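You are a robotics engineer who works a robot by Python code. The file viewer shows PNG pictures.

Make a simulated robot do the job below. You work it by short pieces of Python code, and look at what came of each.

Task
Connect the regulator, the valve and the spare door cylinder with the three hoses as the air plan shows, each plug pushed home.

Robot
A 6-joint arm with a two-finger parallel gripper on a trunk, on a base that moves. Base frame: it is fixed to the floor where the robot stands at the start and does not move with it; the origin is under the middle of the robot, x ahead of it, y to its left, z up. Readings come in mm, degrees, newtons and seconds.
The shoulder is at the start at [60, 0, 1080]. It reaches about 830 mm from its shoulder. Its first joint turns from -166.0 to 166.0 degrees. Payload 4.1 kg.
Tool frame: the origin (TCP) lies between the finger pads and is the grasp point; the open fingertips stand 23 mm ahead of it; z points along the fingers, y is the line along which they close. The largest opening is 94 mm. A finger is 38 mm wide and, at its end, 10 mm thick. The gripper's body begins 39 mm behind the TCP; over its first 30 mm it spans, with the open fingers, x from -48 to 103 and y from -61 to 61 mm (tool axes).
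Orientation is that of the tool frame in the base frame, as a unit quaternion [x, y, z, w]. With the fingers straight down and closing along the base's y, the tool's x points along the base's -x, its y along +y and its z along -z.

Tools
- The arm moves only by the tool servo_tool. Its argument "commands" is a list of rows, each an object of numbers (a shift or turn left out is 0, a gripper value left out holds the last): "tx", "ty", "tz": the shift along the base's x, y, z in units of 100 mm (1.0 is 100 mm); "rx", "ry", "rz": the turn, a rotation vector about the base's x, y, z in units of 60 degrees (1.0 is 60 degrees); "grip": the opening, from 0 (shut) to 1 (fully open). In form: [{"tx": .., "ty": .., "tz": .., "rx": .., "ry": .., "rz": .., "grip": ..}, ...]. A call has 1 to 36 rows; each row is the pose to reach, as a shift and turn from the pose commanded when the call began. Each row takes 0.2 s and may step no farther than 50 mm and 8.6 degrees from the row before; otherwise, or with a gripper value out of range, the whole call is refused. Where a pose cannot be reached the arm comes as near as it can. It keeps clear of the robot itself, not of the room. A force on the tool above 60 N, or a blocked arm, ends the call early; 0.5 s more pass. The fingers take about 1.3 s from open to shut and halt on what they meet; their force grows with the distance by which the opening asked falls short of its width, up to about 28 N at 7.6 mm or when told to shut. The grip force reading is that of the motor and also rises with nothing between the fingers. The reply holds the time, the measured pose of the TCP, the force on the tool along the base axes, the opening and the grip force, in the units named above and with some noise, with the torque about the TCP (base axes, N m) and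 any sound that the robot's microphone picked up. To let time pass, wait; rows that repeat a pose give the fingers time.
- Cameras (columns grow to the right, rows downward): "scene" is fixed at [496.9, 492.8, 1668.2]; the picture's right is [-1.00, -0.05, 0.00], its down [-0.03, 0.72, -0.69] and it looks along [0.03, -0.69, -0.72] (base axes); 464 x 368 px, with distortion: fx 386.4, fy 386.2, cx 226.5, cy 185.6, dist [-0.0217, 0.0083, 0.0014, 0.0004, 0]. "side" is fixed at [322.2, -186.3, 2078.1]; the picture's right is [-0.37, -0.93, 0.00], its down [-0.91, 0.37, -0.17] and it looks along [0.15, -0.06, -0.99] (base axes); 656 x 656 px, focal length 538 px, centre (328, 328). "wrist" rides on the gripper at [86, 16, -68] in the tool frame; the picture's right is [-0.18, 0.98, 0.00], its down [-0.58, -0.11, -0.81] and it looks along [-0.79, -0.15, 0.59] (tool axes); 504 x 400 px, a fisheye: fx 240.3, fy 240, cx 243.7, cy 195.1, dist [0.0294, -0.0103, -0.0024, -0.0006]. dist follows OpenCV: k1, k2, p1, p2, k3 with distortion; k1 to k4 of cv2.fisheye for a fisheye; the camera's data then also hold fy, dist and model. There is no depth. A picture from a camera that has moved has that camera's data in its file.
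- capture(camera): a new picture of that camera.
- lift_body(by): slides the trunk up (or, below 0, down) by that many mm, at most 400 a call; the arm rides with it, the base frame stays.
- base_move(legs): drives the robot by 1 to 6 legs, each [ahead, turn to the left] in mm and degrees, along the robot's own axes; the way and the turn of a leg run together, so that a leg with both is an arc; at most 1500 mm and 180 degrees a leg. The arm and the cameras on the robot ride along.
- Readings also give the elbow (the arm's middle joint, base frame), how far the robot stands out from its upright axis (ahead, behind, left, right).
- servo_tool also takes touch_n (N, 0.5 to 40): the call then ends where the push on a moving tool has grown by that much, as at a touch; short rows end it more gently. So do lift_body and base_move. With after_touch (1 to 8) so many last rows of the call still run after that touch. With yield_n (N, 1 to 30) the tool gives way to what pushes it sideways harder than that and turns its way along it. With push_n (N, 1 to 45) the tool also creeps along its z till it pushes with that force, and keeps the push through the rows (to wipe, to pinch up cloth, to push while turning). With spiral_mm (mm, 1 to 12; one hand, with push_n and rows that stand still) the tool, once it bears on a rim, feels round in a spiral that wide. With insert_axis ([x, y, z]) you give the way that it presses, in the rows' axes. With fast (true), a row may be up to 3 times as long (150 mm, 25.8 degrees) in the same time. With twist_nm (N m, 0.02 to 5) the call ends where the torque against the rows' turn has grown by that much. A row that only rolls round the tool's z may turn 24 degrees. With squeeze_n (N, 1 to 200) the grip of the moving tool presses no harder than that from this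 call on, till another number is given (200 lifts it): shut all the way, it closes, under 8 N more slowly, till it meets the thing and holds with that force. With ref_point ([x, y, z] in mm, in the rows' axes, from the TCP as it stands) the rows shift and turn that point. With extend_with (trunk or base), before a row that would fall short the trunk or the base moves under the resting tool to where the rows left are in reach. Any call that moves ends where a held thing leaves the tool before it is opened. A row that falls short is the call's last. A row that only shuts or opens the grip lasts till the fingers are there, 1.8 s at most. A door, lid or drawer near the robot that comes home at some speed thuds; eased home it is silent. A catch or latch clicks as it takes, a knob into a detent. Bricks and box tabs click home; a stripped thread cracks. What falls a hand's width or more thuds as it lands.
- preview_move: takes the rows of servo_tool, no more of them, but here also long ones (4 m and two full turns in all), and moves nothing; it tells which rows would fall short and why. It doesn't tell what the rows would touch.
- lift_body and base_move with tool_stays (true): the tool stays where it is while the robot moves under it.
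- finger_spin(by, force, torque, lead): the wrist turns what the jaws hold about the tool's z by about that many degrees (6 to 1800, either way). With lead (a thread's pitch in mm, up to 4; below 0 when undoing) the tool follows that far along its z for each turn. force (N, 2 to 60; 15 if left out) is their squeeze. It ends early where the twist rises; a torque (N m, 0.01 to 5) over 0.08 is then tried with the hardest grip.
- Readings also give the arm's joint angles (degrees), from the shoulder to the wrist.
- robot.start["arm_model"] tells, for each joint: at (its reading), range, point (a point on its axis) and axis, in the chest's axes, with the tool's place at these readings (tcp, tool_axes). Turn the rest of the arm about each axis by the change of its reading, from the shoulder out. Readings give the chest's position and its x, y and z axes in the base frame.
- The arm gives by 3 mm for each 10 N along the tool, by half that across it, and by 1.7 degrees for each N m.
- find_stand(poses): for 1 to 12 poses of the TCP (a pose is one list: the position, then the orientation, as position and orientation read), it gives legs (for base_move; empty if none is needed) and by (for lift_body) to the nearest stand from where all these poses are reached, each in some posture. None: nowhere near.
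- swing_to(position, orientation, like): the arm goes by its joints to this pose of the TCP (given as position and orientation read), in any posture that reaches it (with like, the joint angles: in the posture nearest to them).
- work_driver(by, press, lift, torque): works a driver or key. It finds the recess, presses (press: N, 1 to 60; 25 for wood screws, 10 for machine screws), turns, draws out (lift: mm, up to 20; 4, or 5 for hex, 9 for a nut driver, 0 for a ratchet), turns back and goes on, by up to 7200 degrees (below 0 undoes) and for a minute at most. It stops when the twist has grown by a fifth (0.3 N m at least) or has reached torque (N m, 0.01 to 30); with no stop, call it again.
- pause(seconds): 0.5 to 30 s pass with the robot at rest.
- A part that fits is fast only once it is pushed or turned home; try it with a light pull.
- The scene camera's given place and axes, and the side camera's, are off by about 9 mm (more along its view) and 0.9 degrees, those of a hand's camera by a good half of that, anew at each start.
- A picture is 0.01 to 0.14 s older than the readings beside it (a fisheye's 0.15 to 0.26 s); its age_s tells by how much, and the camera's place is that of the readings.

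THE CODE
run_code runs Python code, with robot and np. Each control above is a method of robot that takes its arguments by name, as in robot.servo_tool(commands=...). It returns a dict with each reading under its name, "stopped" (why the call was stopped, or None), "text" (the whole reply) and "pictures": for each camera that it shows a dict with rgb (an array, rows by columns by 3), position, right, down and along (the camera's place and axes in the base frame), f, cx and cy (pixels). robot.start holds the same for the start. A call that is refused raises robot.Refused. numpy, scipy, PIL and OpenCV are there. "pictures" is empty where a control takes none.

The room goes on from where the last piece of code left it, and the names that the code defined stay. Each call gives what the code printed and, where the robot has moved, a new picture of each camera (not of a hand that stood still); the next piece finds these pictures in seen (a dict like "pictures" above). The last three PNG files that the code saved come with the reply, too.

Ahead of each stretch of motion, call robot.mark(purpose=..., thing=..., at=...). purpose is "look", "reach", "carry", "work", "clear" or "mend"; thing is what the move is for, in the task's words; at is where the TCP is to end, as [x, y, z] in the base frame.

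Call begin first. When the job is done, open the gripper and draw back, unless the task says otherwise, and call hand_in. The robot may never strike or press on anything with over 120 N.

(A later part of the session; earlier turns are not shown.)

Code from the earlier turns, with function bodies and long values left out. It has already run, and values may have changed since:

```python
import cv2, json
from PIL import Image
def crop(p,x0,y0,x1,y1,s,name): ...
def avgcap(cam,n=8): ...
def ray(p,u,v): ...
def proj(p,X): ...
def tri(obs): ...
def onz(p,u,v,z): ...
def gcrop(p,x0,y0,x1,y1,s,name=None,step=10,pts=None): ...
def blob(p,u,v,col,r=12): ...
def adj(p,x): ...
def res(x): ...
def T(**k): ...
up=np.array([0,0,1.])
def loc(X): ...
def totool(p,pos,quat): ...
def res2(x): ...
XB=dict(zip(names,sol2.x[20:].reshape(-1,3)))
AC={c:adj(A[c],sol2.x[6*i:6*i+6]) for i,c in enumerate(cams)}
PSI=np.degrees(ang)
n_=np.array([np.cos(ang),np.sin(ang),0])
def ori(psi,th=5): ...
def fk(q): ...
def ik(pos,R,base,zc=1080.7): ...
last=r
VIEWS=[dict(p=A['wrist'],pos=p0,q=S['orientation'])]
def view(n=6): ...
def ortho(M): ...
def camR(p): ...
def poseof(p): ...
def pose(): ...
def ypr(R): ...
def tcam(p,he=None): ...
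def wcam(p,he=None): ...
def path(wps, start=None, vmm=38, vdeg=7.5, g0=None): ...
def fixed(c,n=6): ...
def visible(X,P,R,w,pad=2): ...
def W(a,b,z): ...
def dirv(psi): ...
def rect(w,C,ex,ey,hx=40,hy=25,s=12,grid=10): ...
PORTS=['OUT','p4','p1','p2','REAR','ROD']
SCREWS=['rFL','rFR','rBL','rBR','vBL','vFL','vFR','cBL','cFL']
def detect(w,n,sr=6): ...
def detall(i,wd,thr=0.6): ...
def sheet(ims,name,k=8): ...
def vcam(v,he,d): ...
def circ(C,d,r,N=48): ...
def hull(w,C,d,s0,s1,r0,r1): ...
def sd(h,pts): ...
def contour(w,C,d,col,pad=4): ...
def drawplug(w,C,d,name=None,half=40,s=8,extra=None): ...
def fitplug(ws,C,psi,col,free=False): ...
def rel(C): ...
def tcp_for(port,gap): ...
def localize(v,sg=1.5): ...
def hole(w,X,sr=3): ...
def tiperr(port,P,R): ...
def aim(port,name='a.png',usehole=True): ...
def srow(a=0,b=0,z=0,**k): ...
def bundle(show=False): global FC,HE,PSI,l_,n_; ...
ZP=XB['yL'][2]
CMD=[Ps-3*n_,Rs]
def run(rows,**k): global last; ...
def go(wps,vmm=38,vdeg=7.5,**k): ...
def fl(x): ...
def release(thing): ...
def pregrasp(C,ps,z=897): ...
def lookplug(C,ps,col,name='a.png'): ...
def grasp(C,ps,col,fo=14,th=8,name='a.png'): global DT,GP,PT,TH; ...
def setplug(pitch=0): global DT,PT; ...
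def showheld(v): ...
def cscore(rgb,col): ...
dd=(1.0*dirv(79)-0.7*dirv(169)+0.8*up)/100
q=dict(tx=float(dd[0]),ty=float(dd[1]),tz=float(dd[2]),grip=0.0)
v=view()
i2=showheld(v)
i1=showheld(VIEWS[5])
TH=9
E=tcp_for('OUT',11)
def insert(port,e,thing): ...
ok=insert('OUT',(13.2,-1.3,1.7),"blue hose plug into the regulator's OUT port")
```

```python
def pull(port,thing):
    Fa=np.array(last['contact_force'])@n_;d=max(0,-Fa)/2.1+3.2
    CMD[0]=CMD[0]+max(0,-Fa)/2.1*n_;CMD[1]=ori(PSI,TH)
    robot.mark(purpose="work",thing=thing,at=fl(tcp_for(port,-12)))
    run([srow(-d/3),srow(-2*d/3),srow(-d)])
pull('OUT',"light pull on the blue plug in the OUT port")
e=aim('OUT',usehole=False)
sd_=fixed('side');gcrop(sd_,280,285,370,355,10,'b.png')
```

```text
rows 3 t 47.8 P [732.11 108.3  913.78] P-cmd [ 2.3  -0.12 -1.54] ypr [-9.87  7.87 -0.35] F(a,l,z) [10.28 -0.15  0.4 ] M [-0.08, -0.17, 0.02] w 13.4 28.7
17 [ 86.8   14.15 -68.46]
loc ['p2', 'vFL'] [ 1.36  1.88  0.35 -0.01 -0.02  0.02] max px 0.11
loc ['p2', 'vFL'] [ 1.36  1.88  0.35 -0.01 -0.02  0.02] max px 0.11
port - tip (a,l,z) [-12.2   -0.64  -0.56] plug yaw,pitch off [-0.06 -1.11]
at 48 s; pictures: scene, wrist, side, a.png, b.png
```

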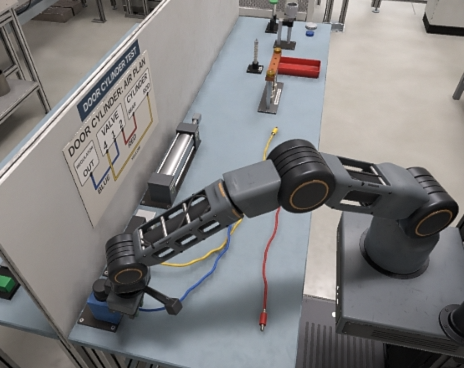

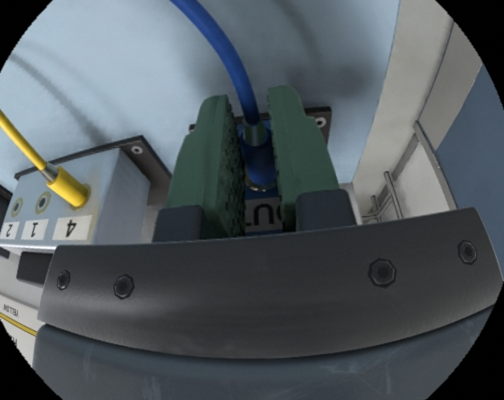

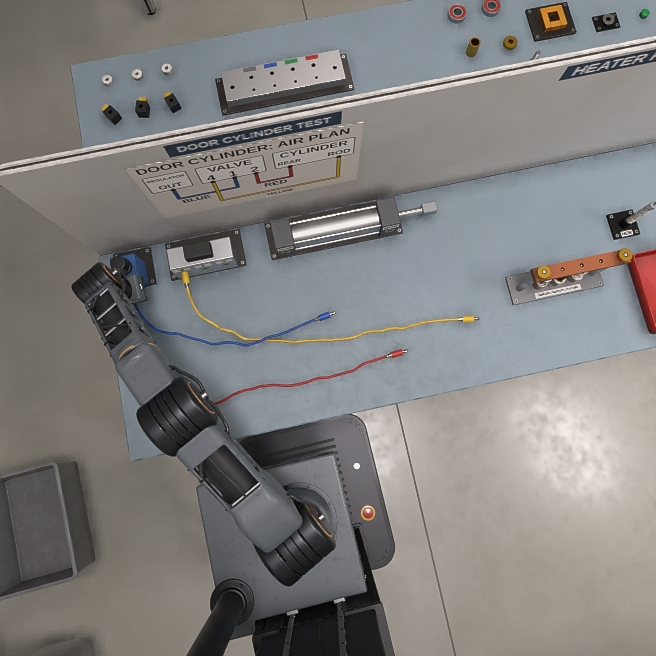

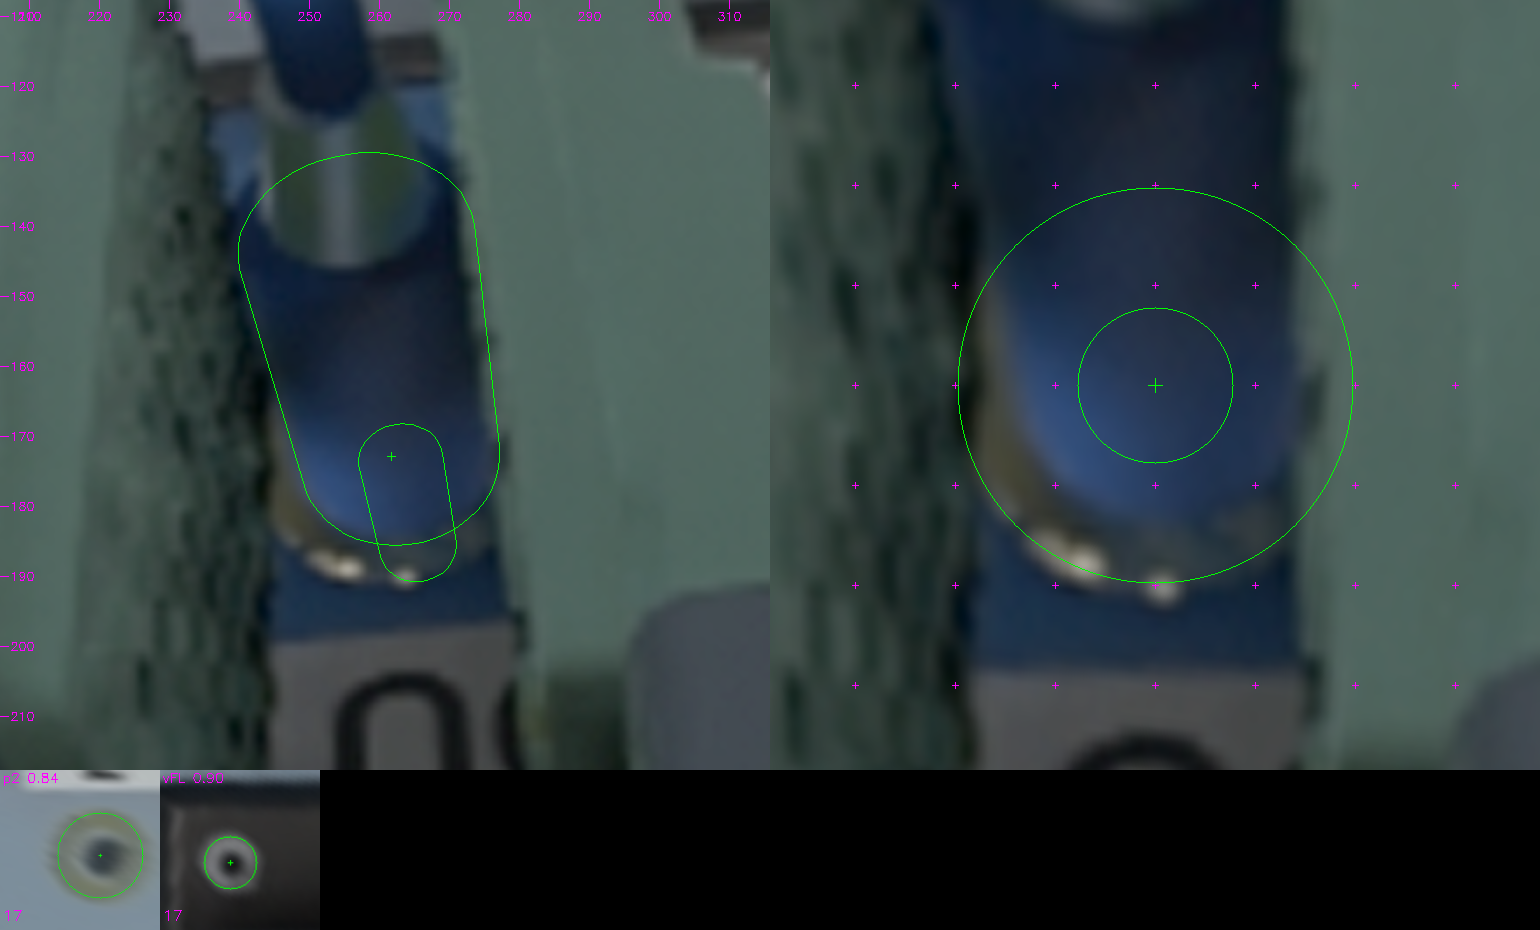

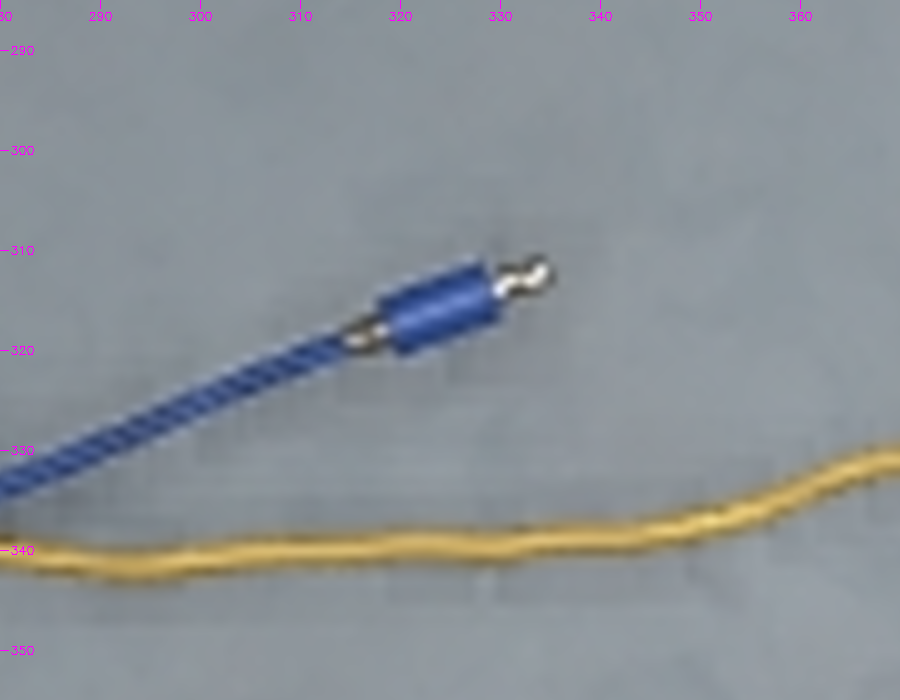

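```python
def sideplug(tip,rear):
    a=onz(AC['side'],*tip,ZP);b=onz(AC['side'],*rear,ZP);d=a-b;ps=np.degrees(np.arctan2(d[1],d[0]));C=(a+b)/2-1.5*dirv(ps);print(C,loc(C),ps);return C,ps
def resync():
    P,R=pose();CMD[:]=[(P+np.array(last['position']))/2,R]
C,ps=sideplug((335.5,311.8),(314,319.2))
release("blue hose plug in the OUT port");resync()
FO=14;G=pregrasp(C,ps);g=loc(G)
robot.mark(purpose="reach",thing="blue hose, free plug",at=fl(pregrasp(C,ps,875)))
go([(W(-85,-60,965),-25,8),(W(g[0]+5,g[1]+40,930),ps+6,8),(G,ps,8)])
C,ps=lookplug(C,ps,'b')
```

```text
[ 537.81 -277.01  856.36] [-158.18 -413.27  856.36] -92.58790841934587
rows 5 t 49.3 P [720.6  109.68 942.53] P-cmd [-1.33 -0.1  -2.79] ypr [-9.9   7.05 -0.45] F(a,l,z) [-0.03 -0.41 -0.3 ] M [0.01, -0.02, -0.01] w 29.5 0.1
rows 14 t 53.0 P [ 537.2  -264.77  897.53] P-cmd [-1.25 -1.74  0.53] ypr [-92.7    7.95  -0.24] F(a,l,z) [-0.03 -0.41  0.2 ] M [0.01, -0.01, 0.0] w 29.5 0.0
18 [ 85.71  17.52 -67.85]
plug [ 534.91 -276.02  -92.2   856.36    7.1    24.4 ] rms 0.41
rel [ 12.24  -2.36 -40.91] loc [-161.21 -412.79  856.36]
at 53 s; pictures: scene, wrist, side, a.png
```

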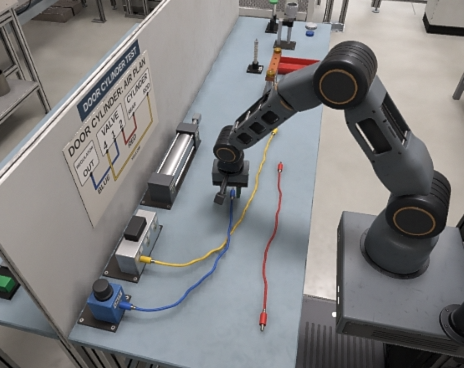

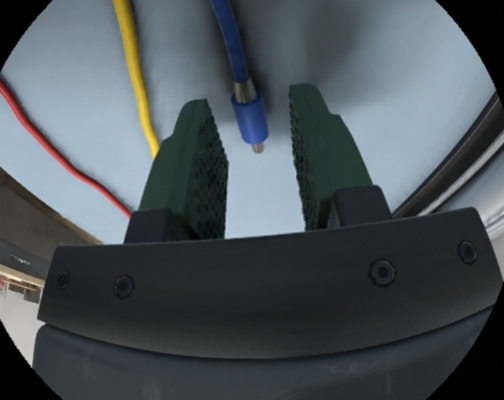

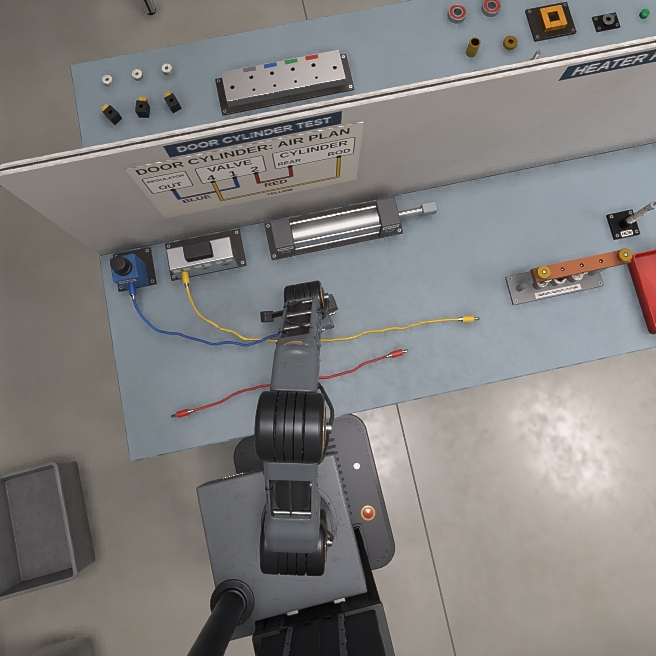

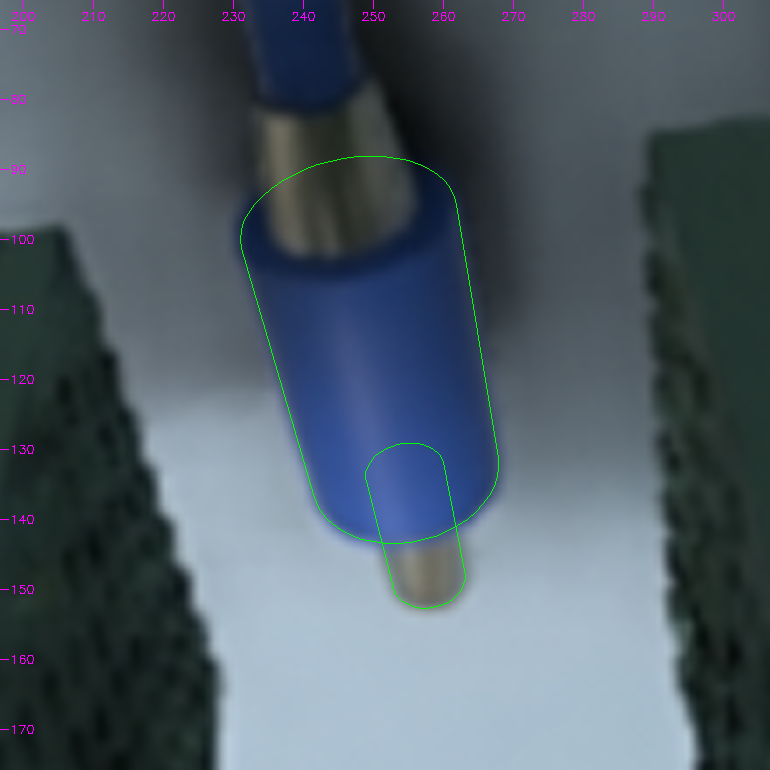

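```python
grasp(C,ps,'b',14,8)
```

```text
rows 10 t 55.4 P [ 535.41 -260.43  875.25] P-cmd [0. 0. 0.] ypr [-92.1    7.86  -0.21] F(a,l,z) [ 0.05 -0.3   0.5 ] M [-0.03, 0.05, 0.02] w 29.5 0.1
   > stopped in row 9: the force on the tool changed by as much as was asked; the commanded pose now lies on the row's line, as far along as the tool got
19 [ 83.55  16.22 -68.51]
plug [ 534.56 -278.63  -92.19  856.36    7.1    24.4 ] rms 0.48
rel [ 16.62  -0.25 -18.24]
rows 2 t 56.6 P [ 535.41 -260.33  875.25] P-cmd [-0.03  1.71  0.05] ypr [-92.09   7.85  -0.22] F(a,l,z) [0.2  0.03 0.9 ] M [0.03, 0.0, 0.01] w 13.5 28.3
20 [ 83.55  16.22 -68.51]
at 57 s; pictures: scene, wrist, side, a.png
```

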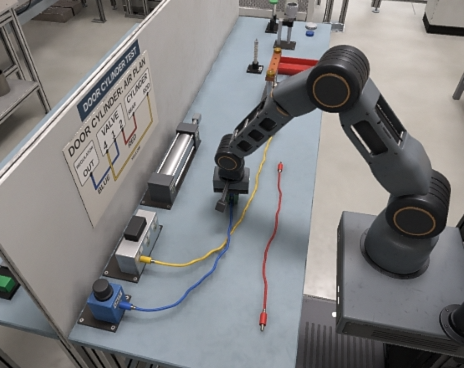

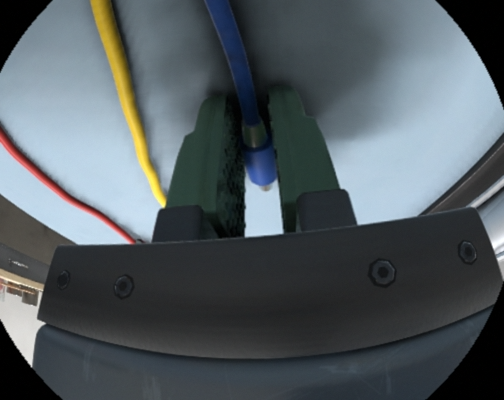

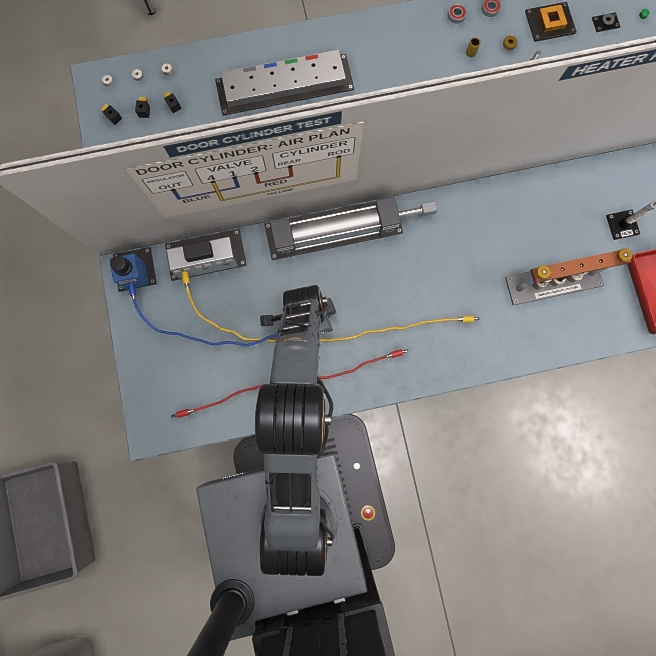

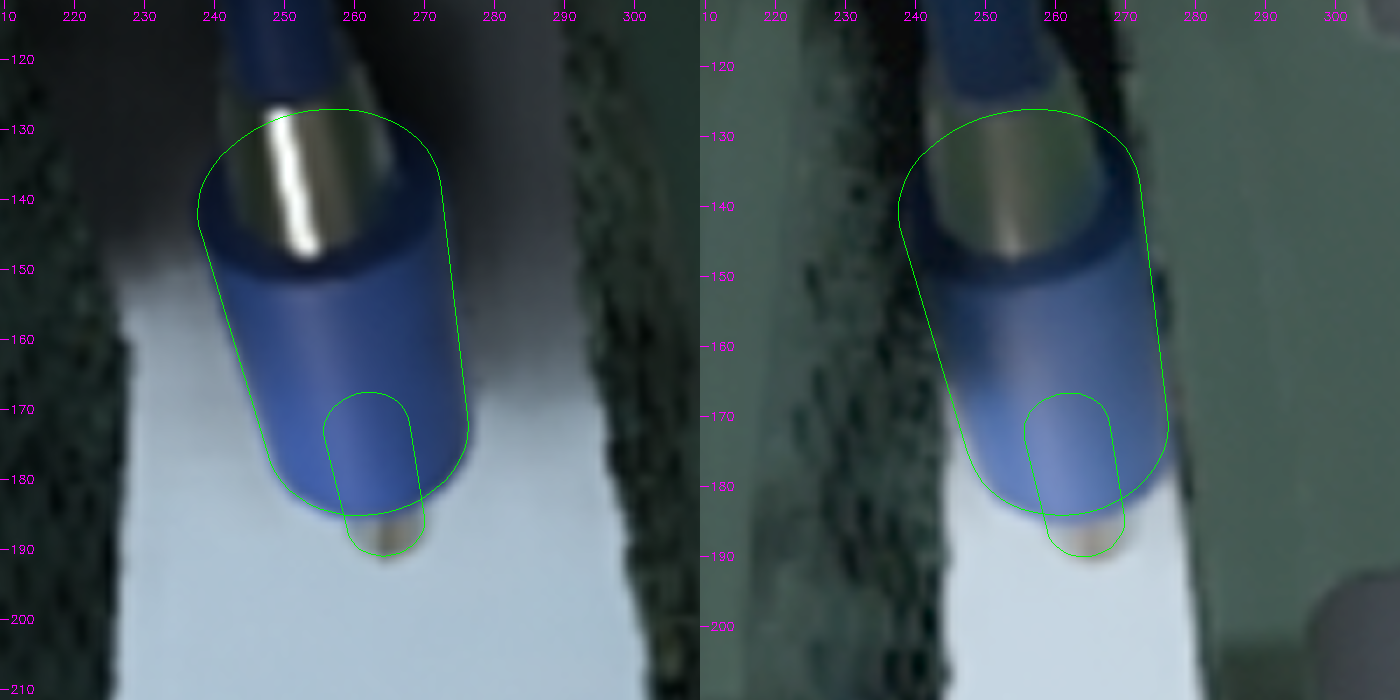

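```python
GP=np.array([17.0,0.1,-18.5]);TH=7.9;setplug();CMD[0]=CMD[0]+np.array([0,1.2,0])
E=tcp_for('p1',11);print(loc(E));g=loc(CMD[0])
robot.mark(purpose="carry",thing="blue hose plug to valve port 1",at=fl(E))
go([(W(g[0]+2,g[1]+8,900),-88,TH),(W(-125,-295,935),-48,TH),(W(-80,-180,919),PSI-3,TH),(E,PSI,TH)],vmm=28,vdeg=7)
FILLED=['p4','OUT']
def detall(i,wd,thr=0.6):
    v=VIEWS[i];w=wcam(v['p']);P,R=poseof(v['p']);v['ob']={};ims=[]
    for n in PORTS+SCREWS:
        if n not in FILLED and visible(XB[n],P,R,wd,1):
            uv,sc,im,_=detect(w,n);cv2.putText(im,str(i),(2,150),0,0.5,(255,0,255),1)
            if sc>thr: v['ob'][n]=uv;ims.append(im)
    return ims
e=aim('p1')
```

```text
[ -53.12 -170.35  912.12]
rows 14 t 59.9 P [683.16 -53.45 914.02] P-cmd [0.3  2.18 1.9 ] ypr [-9.77  8.03 -0.03] F(a,l,z) [ 0.26  0.25 -0.1 ] M [0.03, -0.02, 0.0] w 13.5 27.7
21 [ 84.59  15.84 -66.99]
loc ['REAR', 'rFR', 'rBR', 'vFL', 'cFL'] [-1.31  0.26  0.09 -0.09  0.05 -0.12] max px 0.26
hole 0.87 [ 0.   0.  -0.8]
loc ['REAR', 'rFR', 'rBR', 'vFL', 'cFL', 'p1'] [-1.2   0.24  0.29 -0.07  0.13 -0.12] max px 0.94
port - tip (a,l,z) [11.71 -2.   -1.72] plug yaw,pitch off [-0.05  0.01]
at 60 s; pictures: scene, wrist, side, a.png
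```

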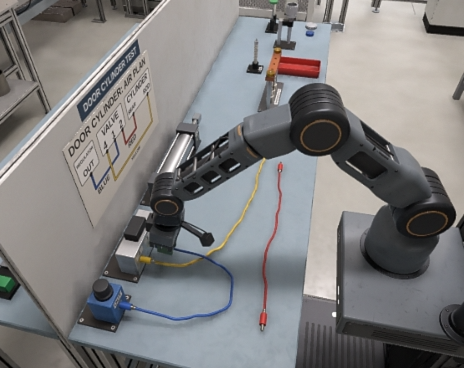

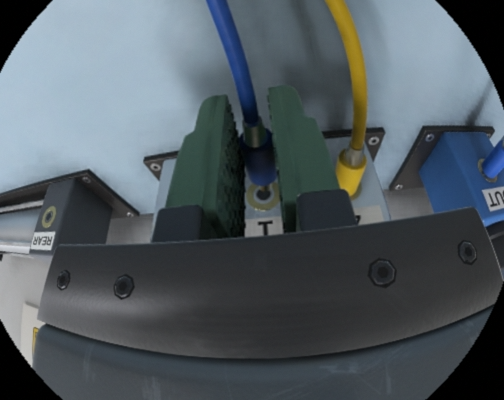

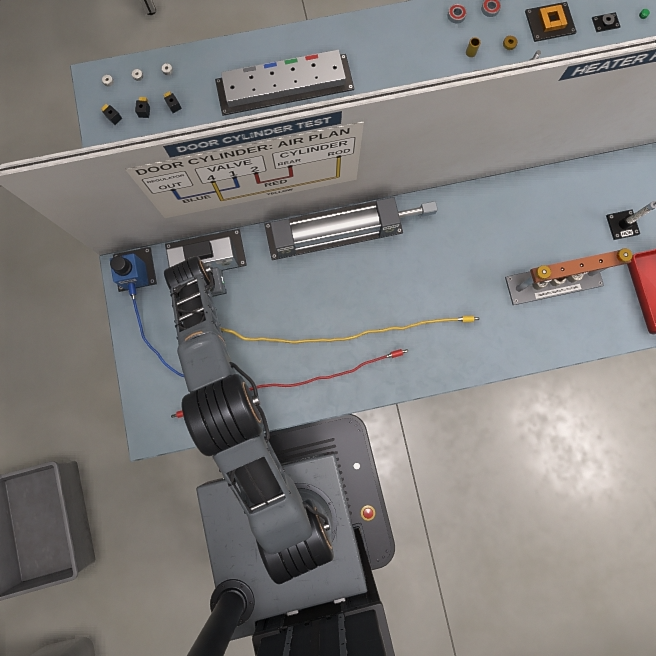

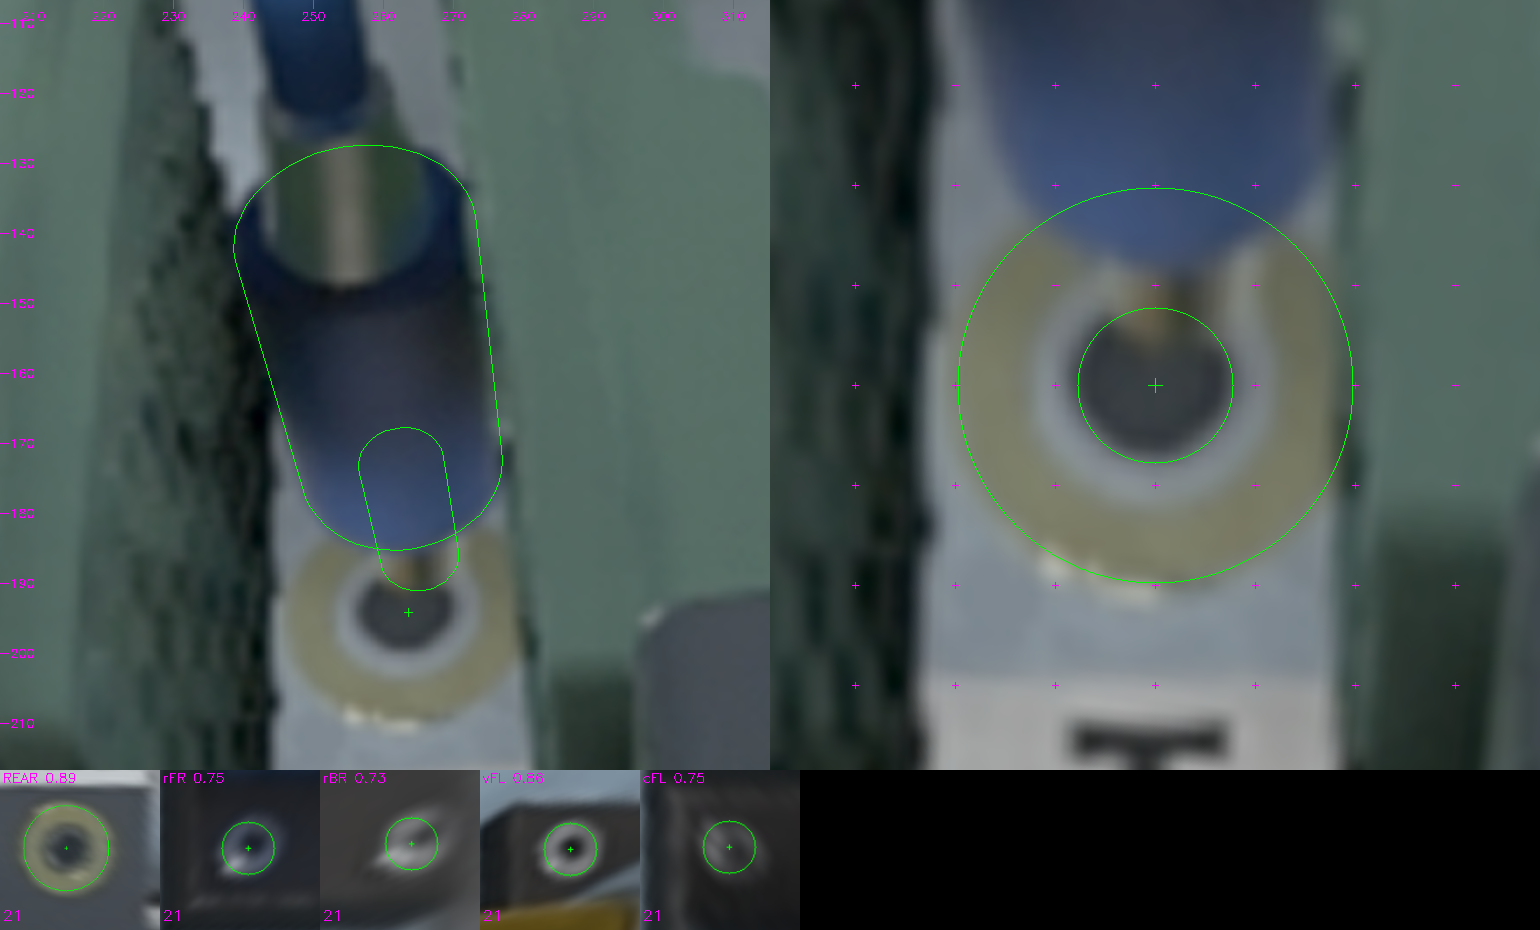

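```python
ok=insert('p1',(11.7,-2.0,-1.7),"blue hose plug into valve port 1");print(ok)
if ok: pull('p1',"light pull on the blue plug in valve port 1")
e=aim('p1',usehole=False)
sd_=fixed('side');gcrop(sd_,370,295,500,375,10,'b.png')
```

```text
rows 7 t 62.1 P [696.11 -58.12 912.54] P-cmd [0. 0. 0.] ypr [-9.75  8.46 -0.12] F(a,l,z) [ 2.09 -0.35  1.8 ] M [-0.03, -0.16, 0.0] w 13.5 27.5
   > stopped in row 7: the force on the tool changed by as much as was asked; the commanded pose now lies on the row's line, as far along as the tool got
NOT FREE
False
22 [ 84.5   13.93 -67.56]
loc ['REAR', 'rFR', 'vFL', 'cBL', 'cFL'] [ 1.06  1.   -0.05  0.12 -0.01  0.  ] max px 0.11
loc ['REAR', 'rFR', 'vFL', 'cBL', 'cFL'] [ 1.06  1.   -0.05  0.12 -0.01  0.  ] max px 0.11
port - tip (a,l,z) [-4.14  0.09 -0.62] plug yaw,pitch off [0.08 0.55]
at 62 s; pictures: scene, wrist, side, a.png, b.png
```

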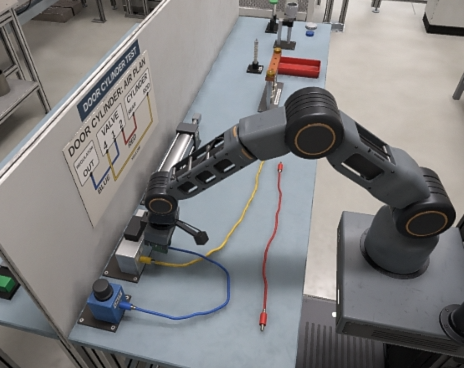

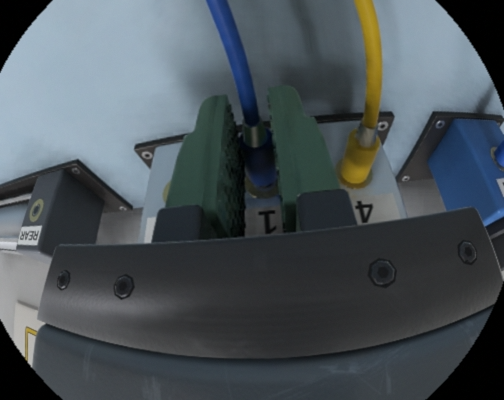

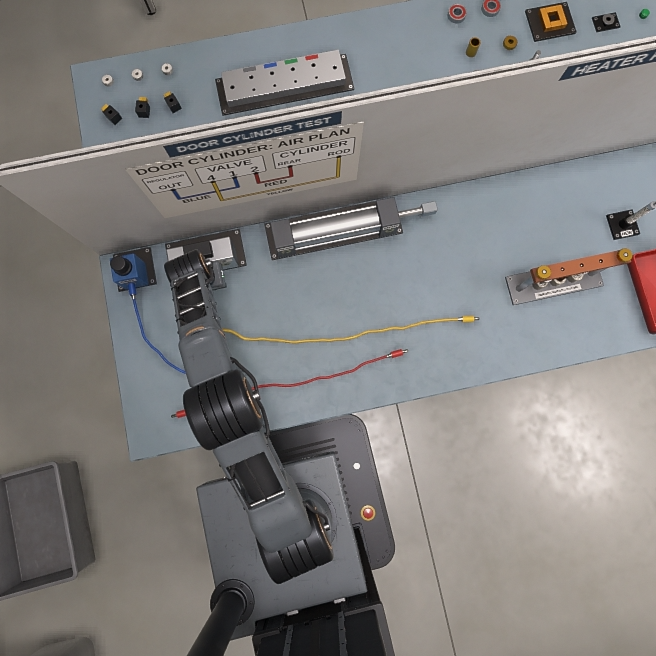

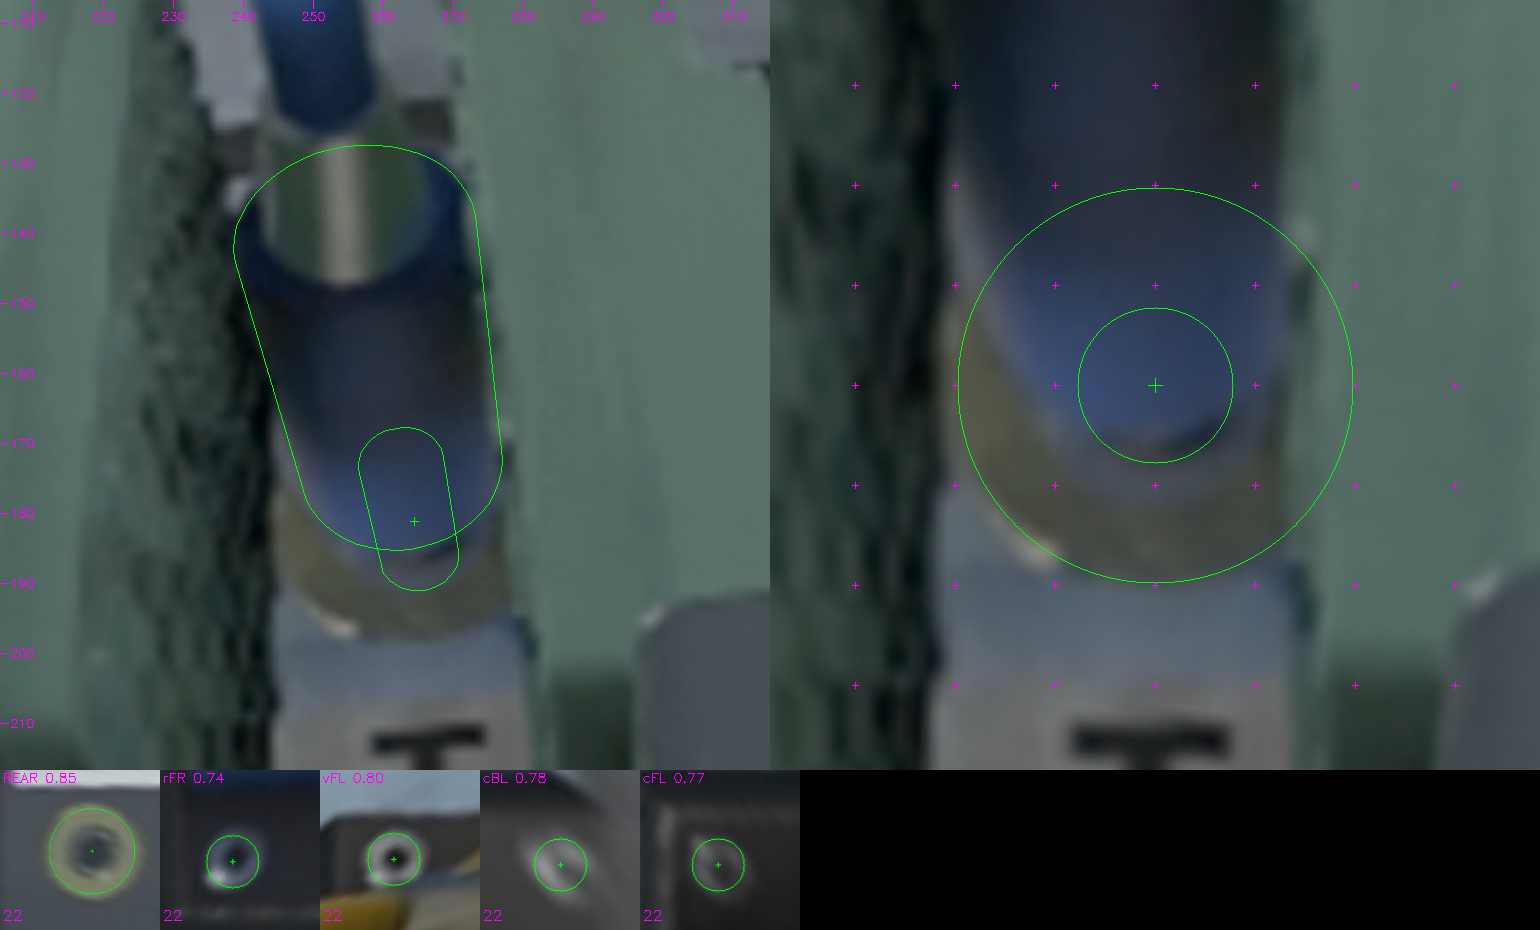

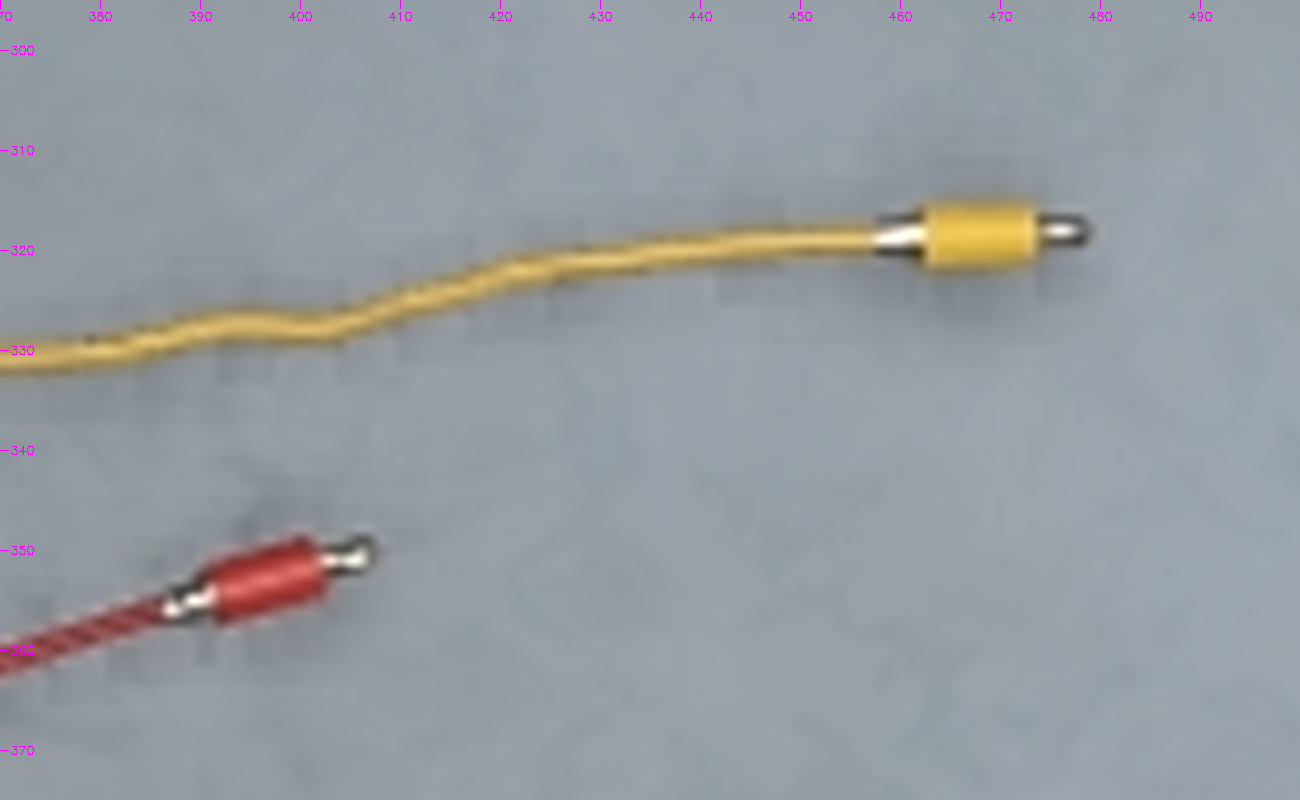

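```python
r=run([srow(1.5*i,0,-0.3) for i in range(1,18)],touch_n=27)
if 'snap' in r['text']: pull('p1',"light pull on the blue plug in valve port 1")
e=aim('p1',usehole=False)
```

```text
rows 17 t 65.3 P [704.26 -59.68 912.84] P-cmd [0. 0. 0.] ypr [-9.78  7.21 -0.02] F(a,l,z) [-6.72  2.49  5.  ] M [0.02, -0.02, 0.04] w 13.5 27.9
   > heard: snap
   > stopped in row 14: the force on the tool changed by as much as was asked; the commanded pose now lies on the row's line, as far along as the tool got
rows 3 t 66.1 P [703.11 -59.06 911.48] P-cmd [ 2.    0.08 -1.37] ypr [-9.57  8.5   0.19] F(a,l,z) [10.02  3.06  0.8 ] M [0.01, -0.17, 0.13] w 13.5 27.9
23 [ 86.27  13.91 -68.45]
loc ['REAR', 'rFR', 'cFL'] [ 2.38  0.21  0.33 -0.01 -0.05 -0.03] max px 0.48
loc ['REAR', 'rFR', 'cFL'] [ 2.38  0.21  0.33 -0.01 -0.05 -0.03] max px 0.48
port - tip (a,l,z) [-11.76   0.16  -0.35] plug yaw,pitch off [0.27 0.66]
at 66 s; pictures: scene, wrist, side, a.png
```

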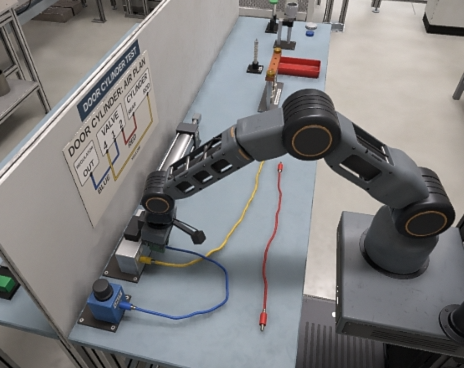

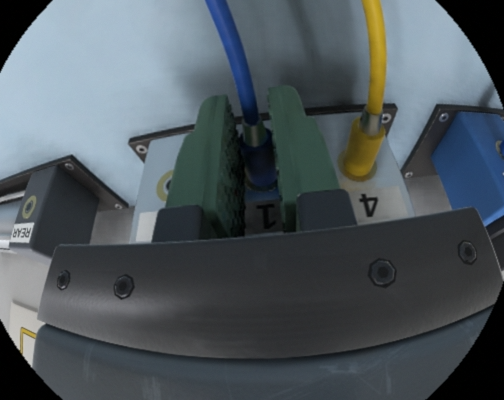

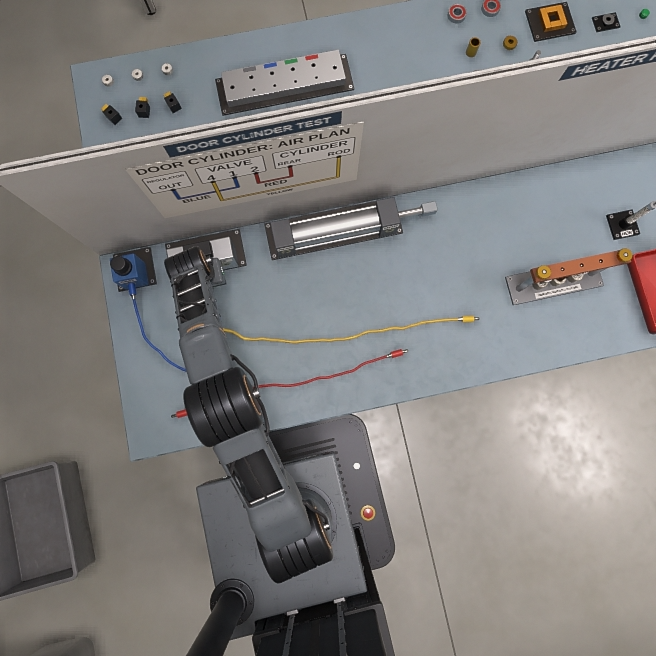

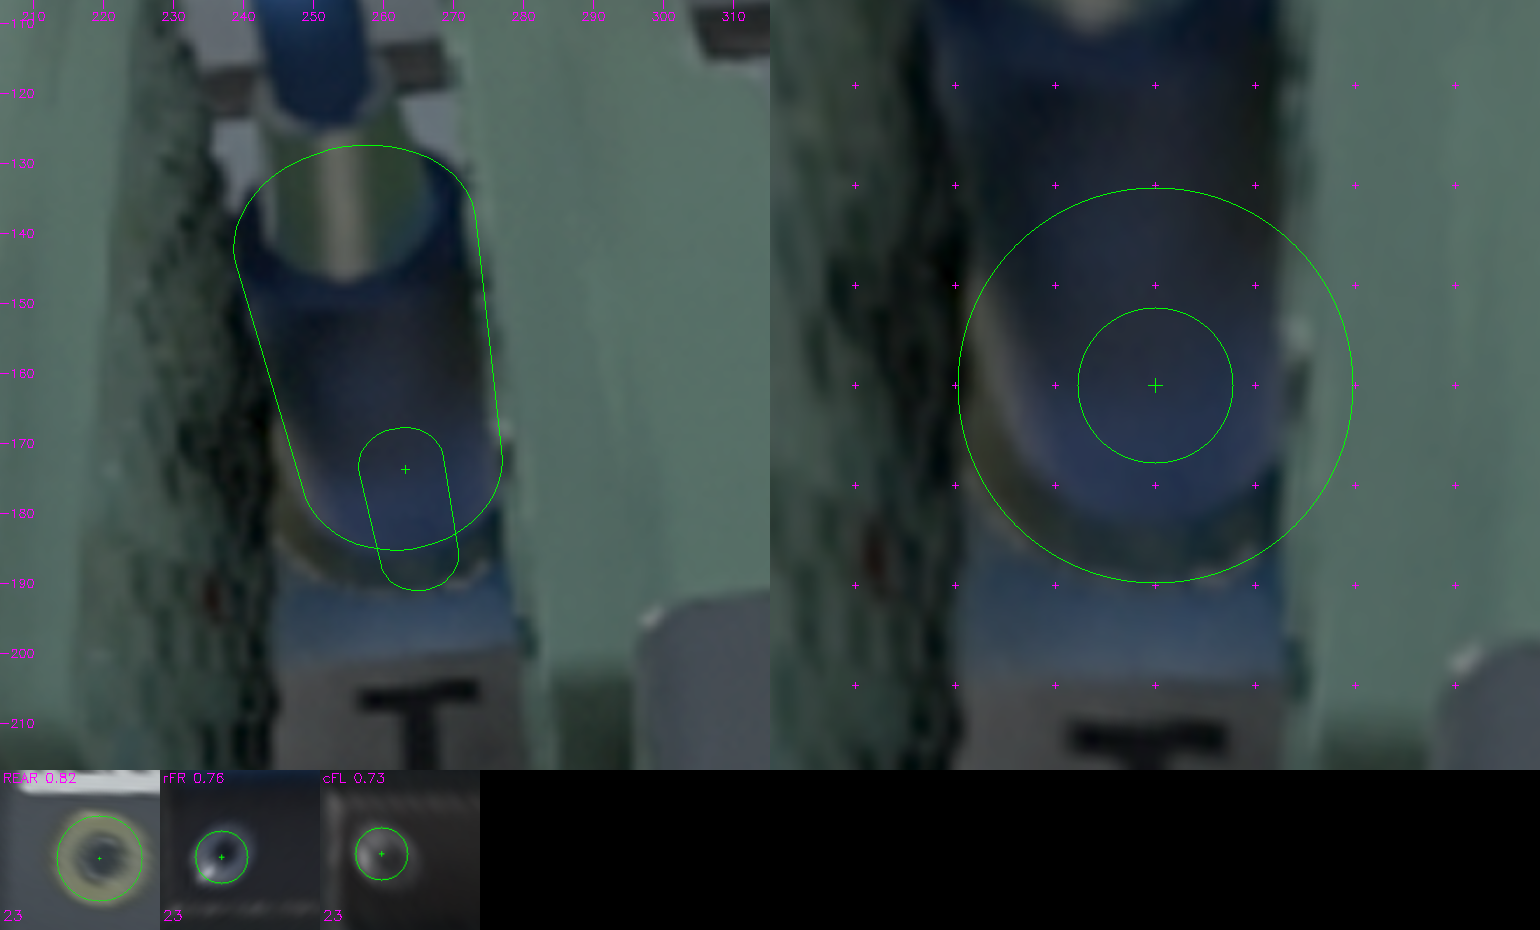

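```python
FILLED.append('p1')
C,ps=sideplug((479.2,318.1),(457.3,318.8));print(loc(XB['nut']))
release("blue hose plug in valve port 1");resync()
FO=13.5;G=pregrasp(C,ps);g=loc(G)
robot.mark(purpose="reach",thing="yellow hose, free plug",at=fl(pregrasp(C,ps,875)))
go([(W(-80,-230,962),-22,8),(W(g[0]+12,g[1]+45,930),ps+6,8),(G,ps,8)])
C,ps=lookplug(C,ps,'y')
```

```text
[ 408.18 -581.97  856.36] [-233.77 -735.9   856.36] -110.04972167218298
[-190.23 -868.85 1007.34]
rows 5 t 67.7 P [691.87 -58.08 940.8 ] P-cmd [-1.35 -0.31 -2.05] ypr [-9.62  7.96  0.05] F(a,l,z) [0.05 0.31 1.  ] M [0.02, -0.02, 0.02] w 29.8 0.0
rows 17 t 71.5 P [ 414.17 -568.35  897.  ] P-cmd [ 1.36  0.93 -0.  ] ypr [-110.2     7.71   -0.  ] F(a,l,z) [0.56 0.3  0.7 ] M [-0.02, 0.03, -0.03] w 29.8 0.0
24 [ 83.78  16.72 -67.74]
plug [ 403.27 -582.35 -111.08  856.36    7.1    24.4 ] rms 0.63
rel [ 16.21  -4.96 -40.64] loc [-238.54 -737.11  856.36]
at 72 s; pictures: scene, wrist, side, a.png
```

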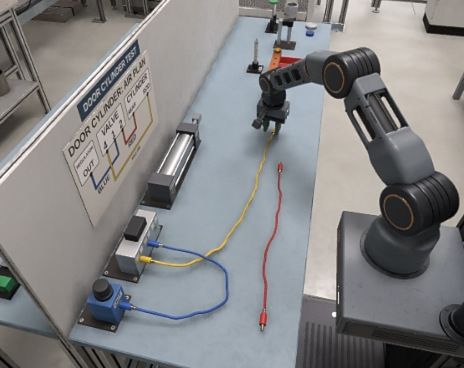

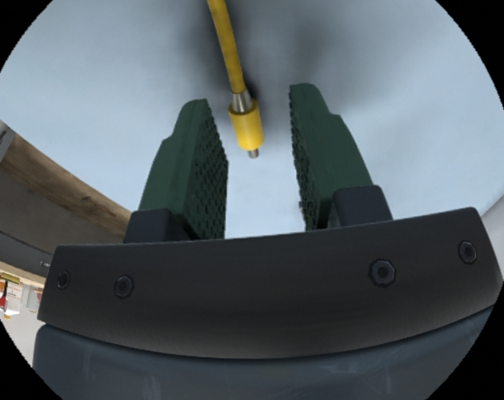

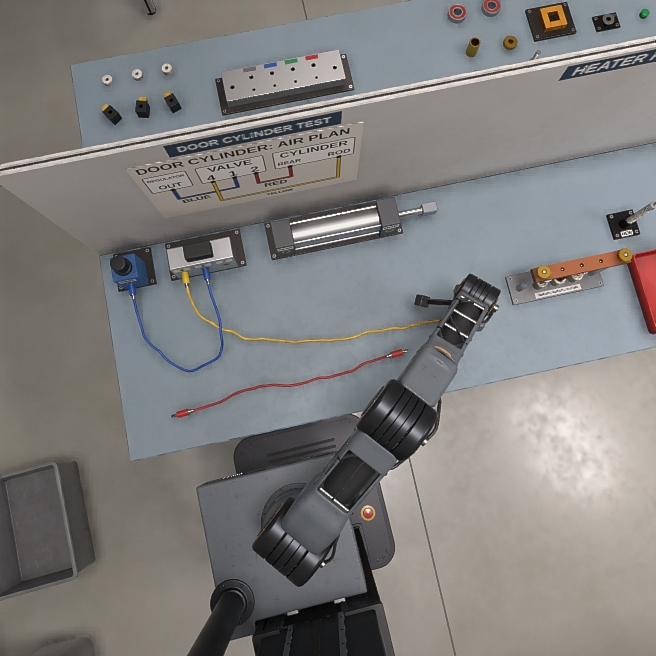

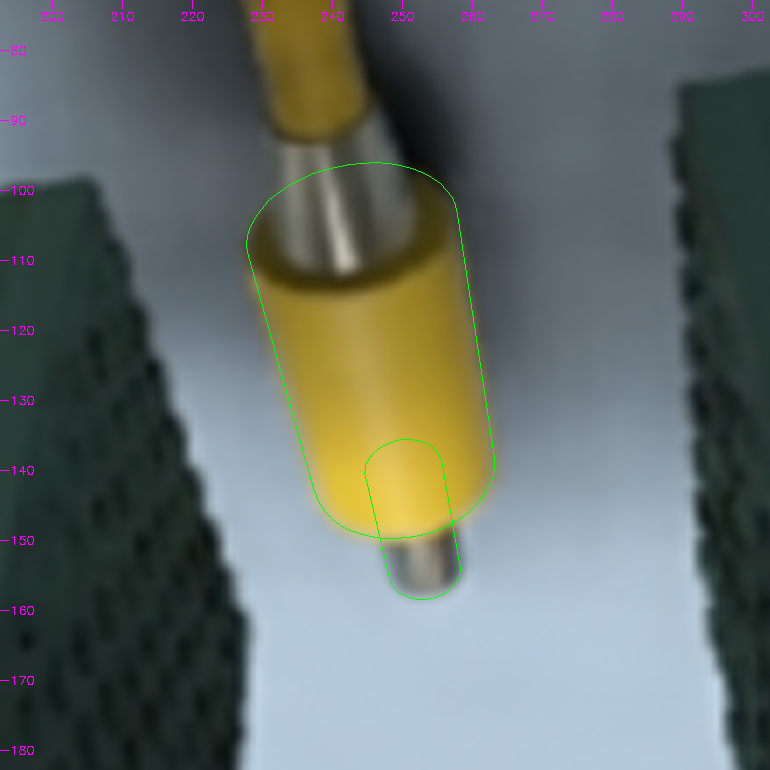

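```python
grasp(C,ps,'y',13,8)
print(robot.preview_move(commands=path([(W(-150,-660,925),-60,8),(tcp_for('ROD',-28),PSI,8)],start=tuple(CMD)))['text'])
```

```text
rows 10 t 74.2 P [ 408.49 -570.81  874.83] P-cmd [0. 0. 0.] ypr [-111.02    7.69    0.03] F(a,l,z) [-0.45  0.84  1.5 ] M [0.05, -0.01, 0.0] w 29.8 0.1
   > stopped in row 10: the force on the tool changed by as much as was asked; the commanded pose now lies on the row's line, as far along as the tool got
25 [ 85.15  15.58 -68.36]
plug [ 403.29 -582.61 -110.14  856.36    7.1    24.4 ] rms 0.4
rel [ 13.23   0.11 -18.24]
rows 2 t 75.3 P [ 408.57 -570.51  874.98] P-cmd [ 0.62 -0.29 -0.22] ypr [-111.08    7.82    0.1 ] F(a,l,z) [-0.13  0.18  0.2 ] M [-0.05, 0.01, -0.01] w 13.5 27.8
26 [ 83.28  16.1  -67.25]
every row is in reach
at 75 s; pictures: scene, wrist, side, a.png
```

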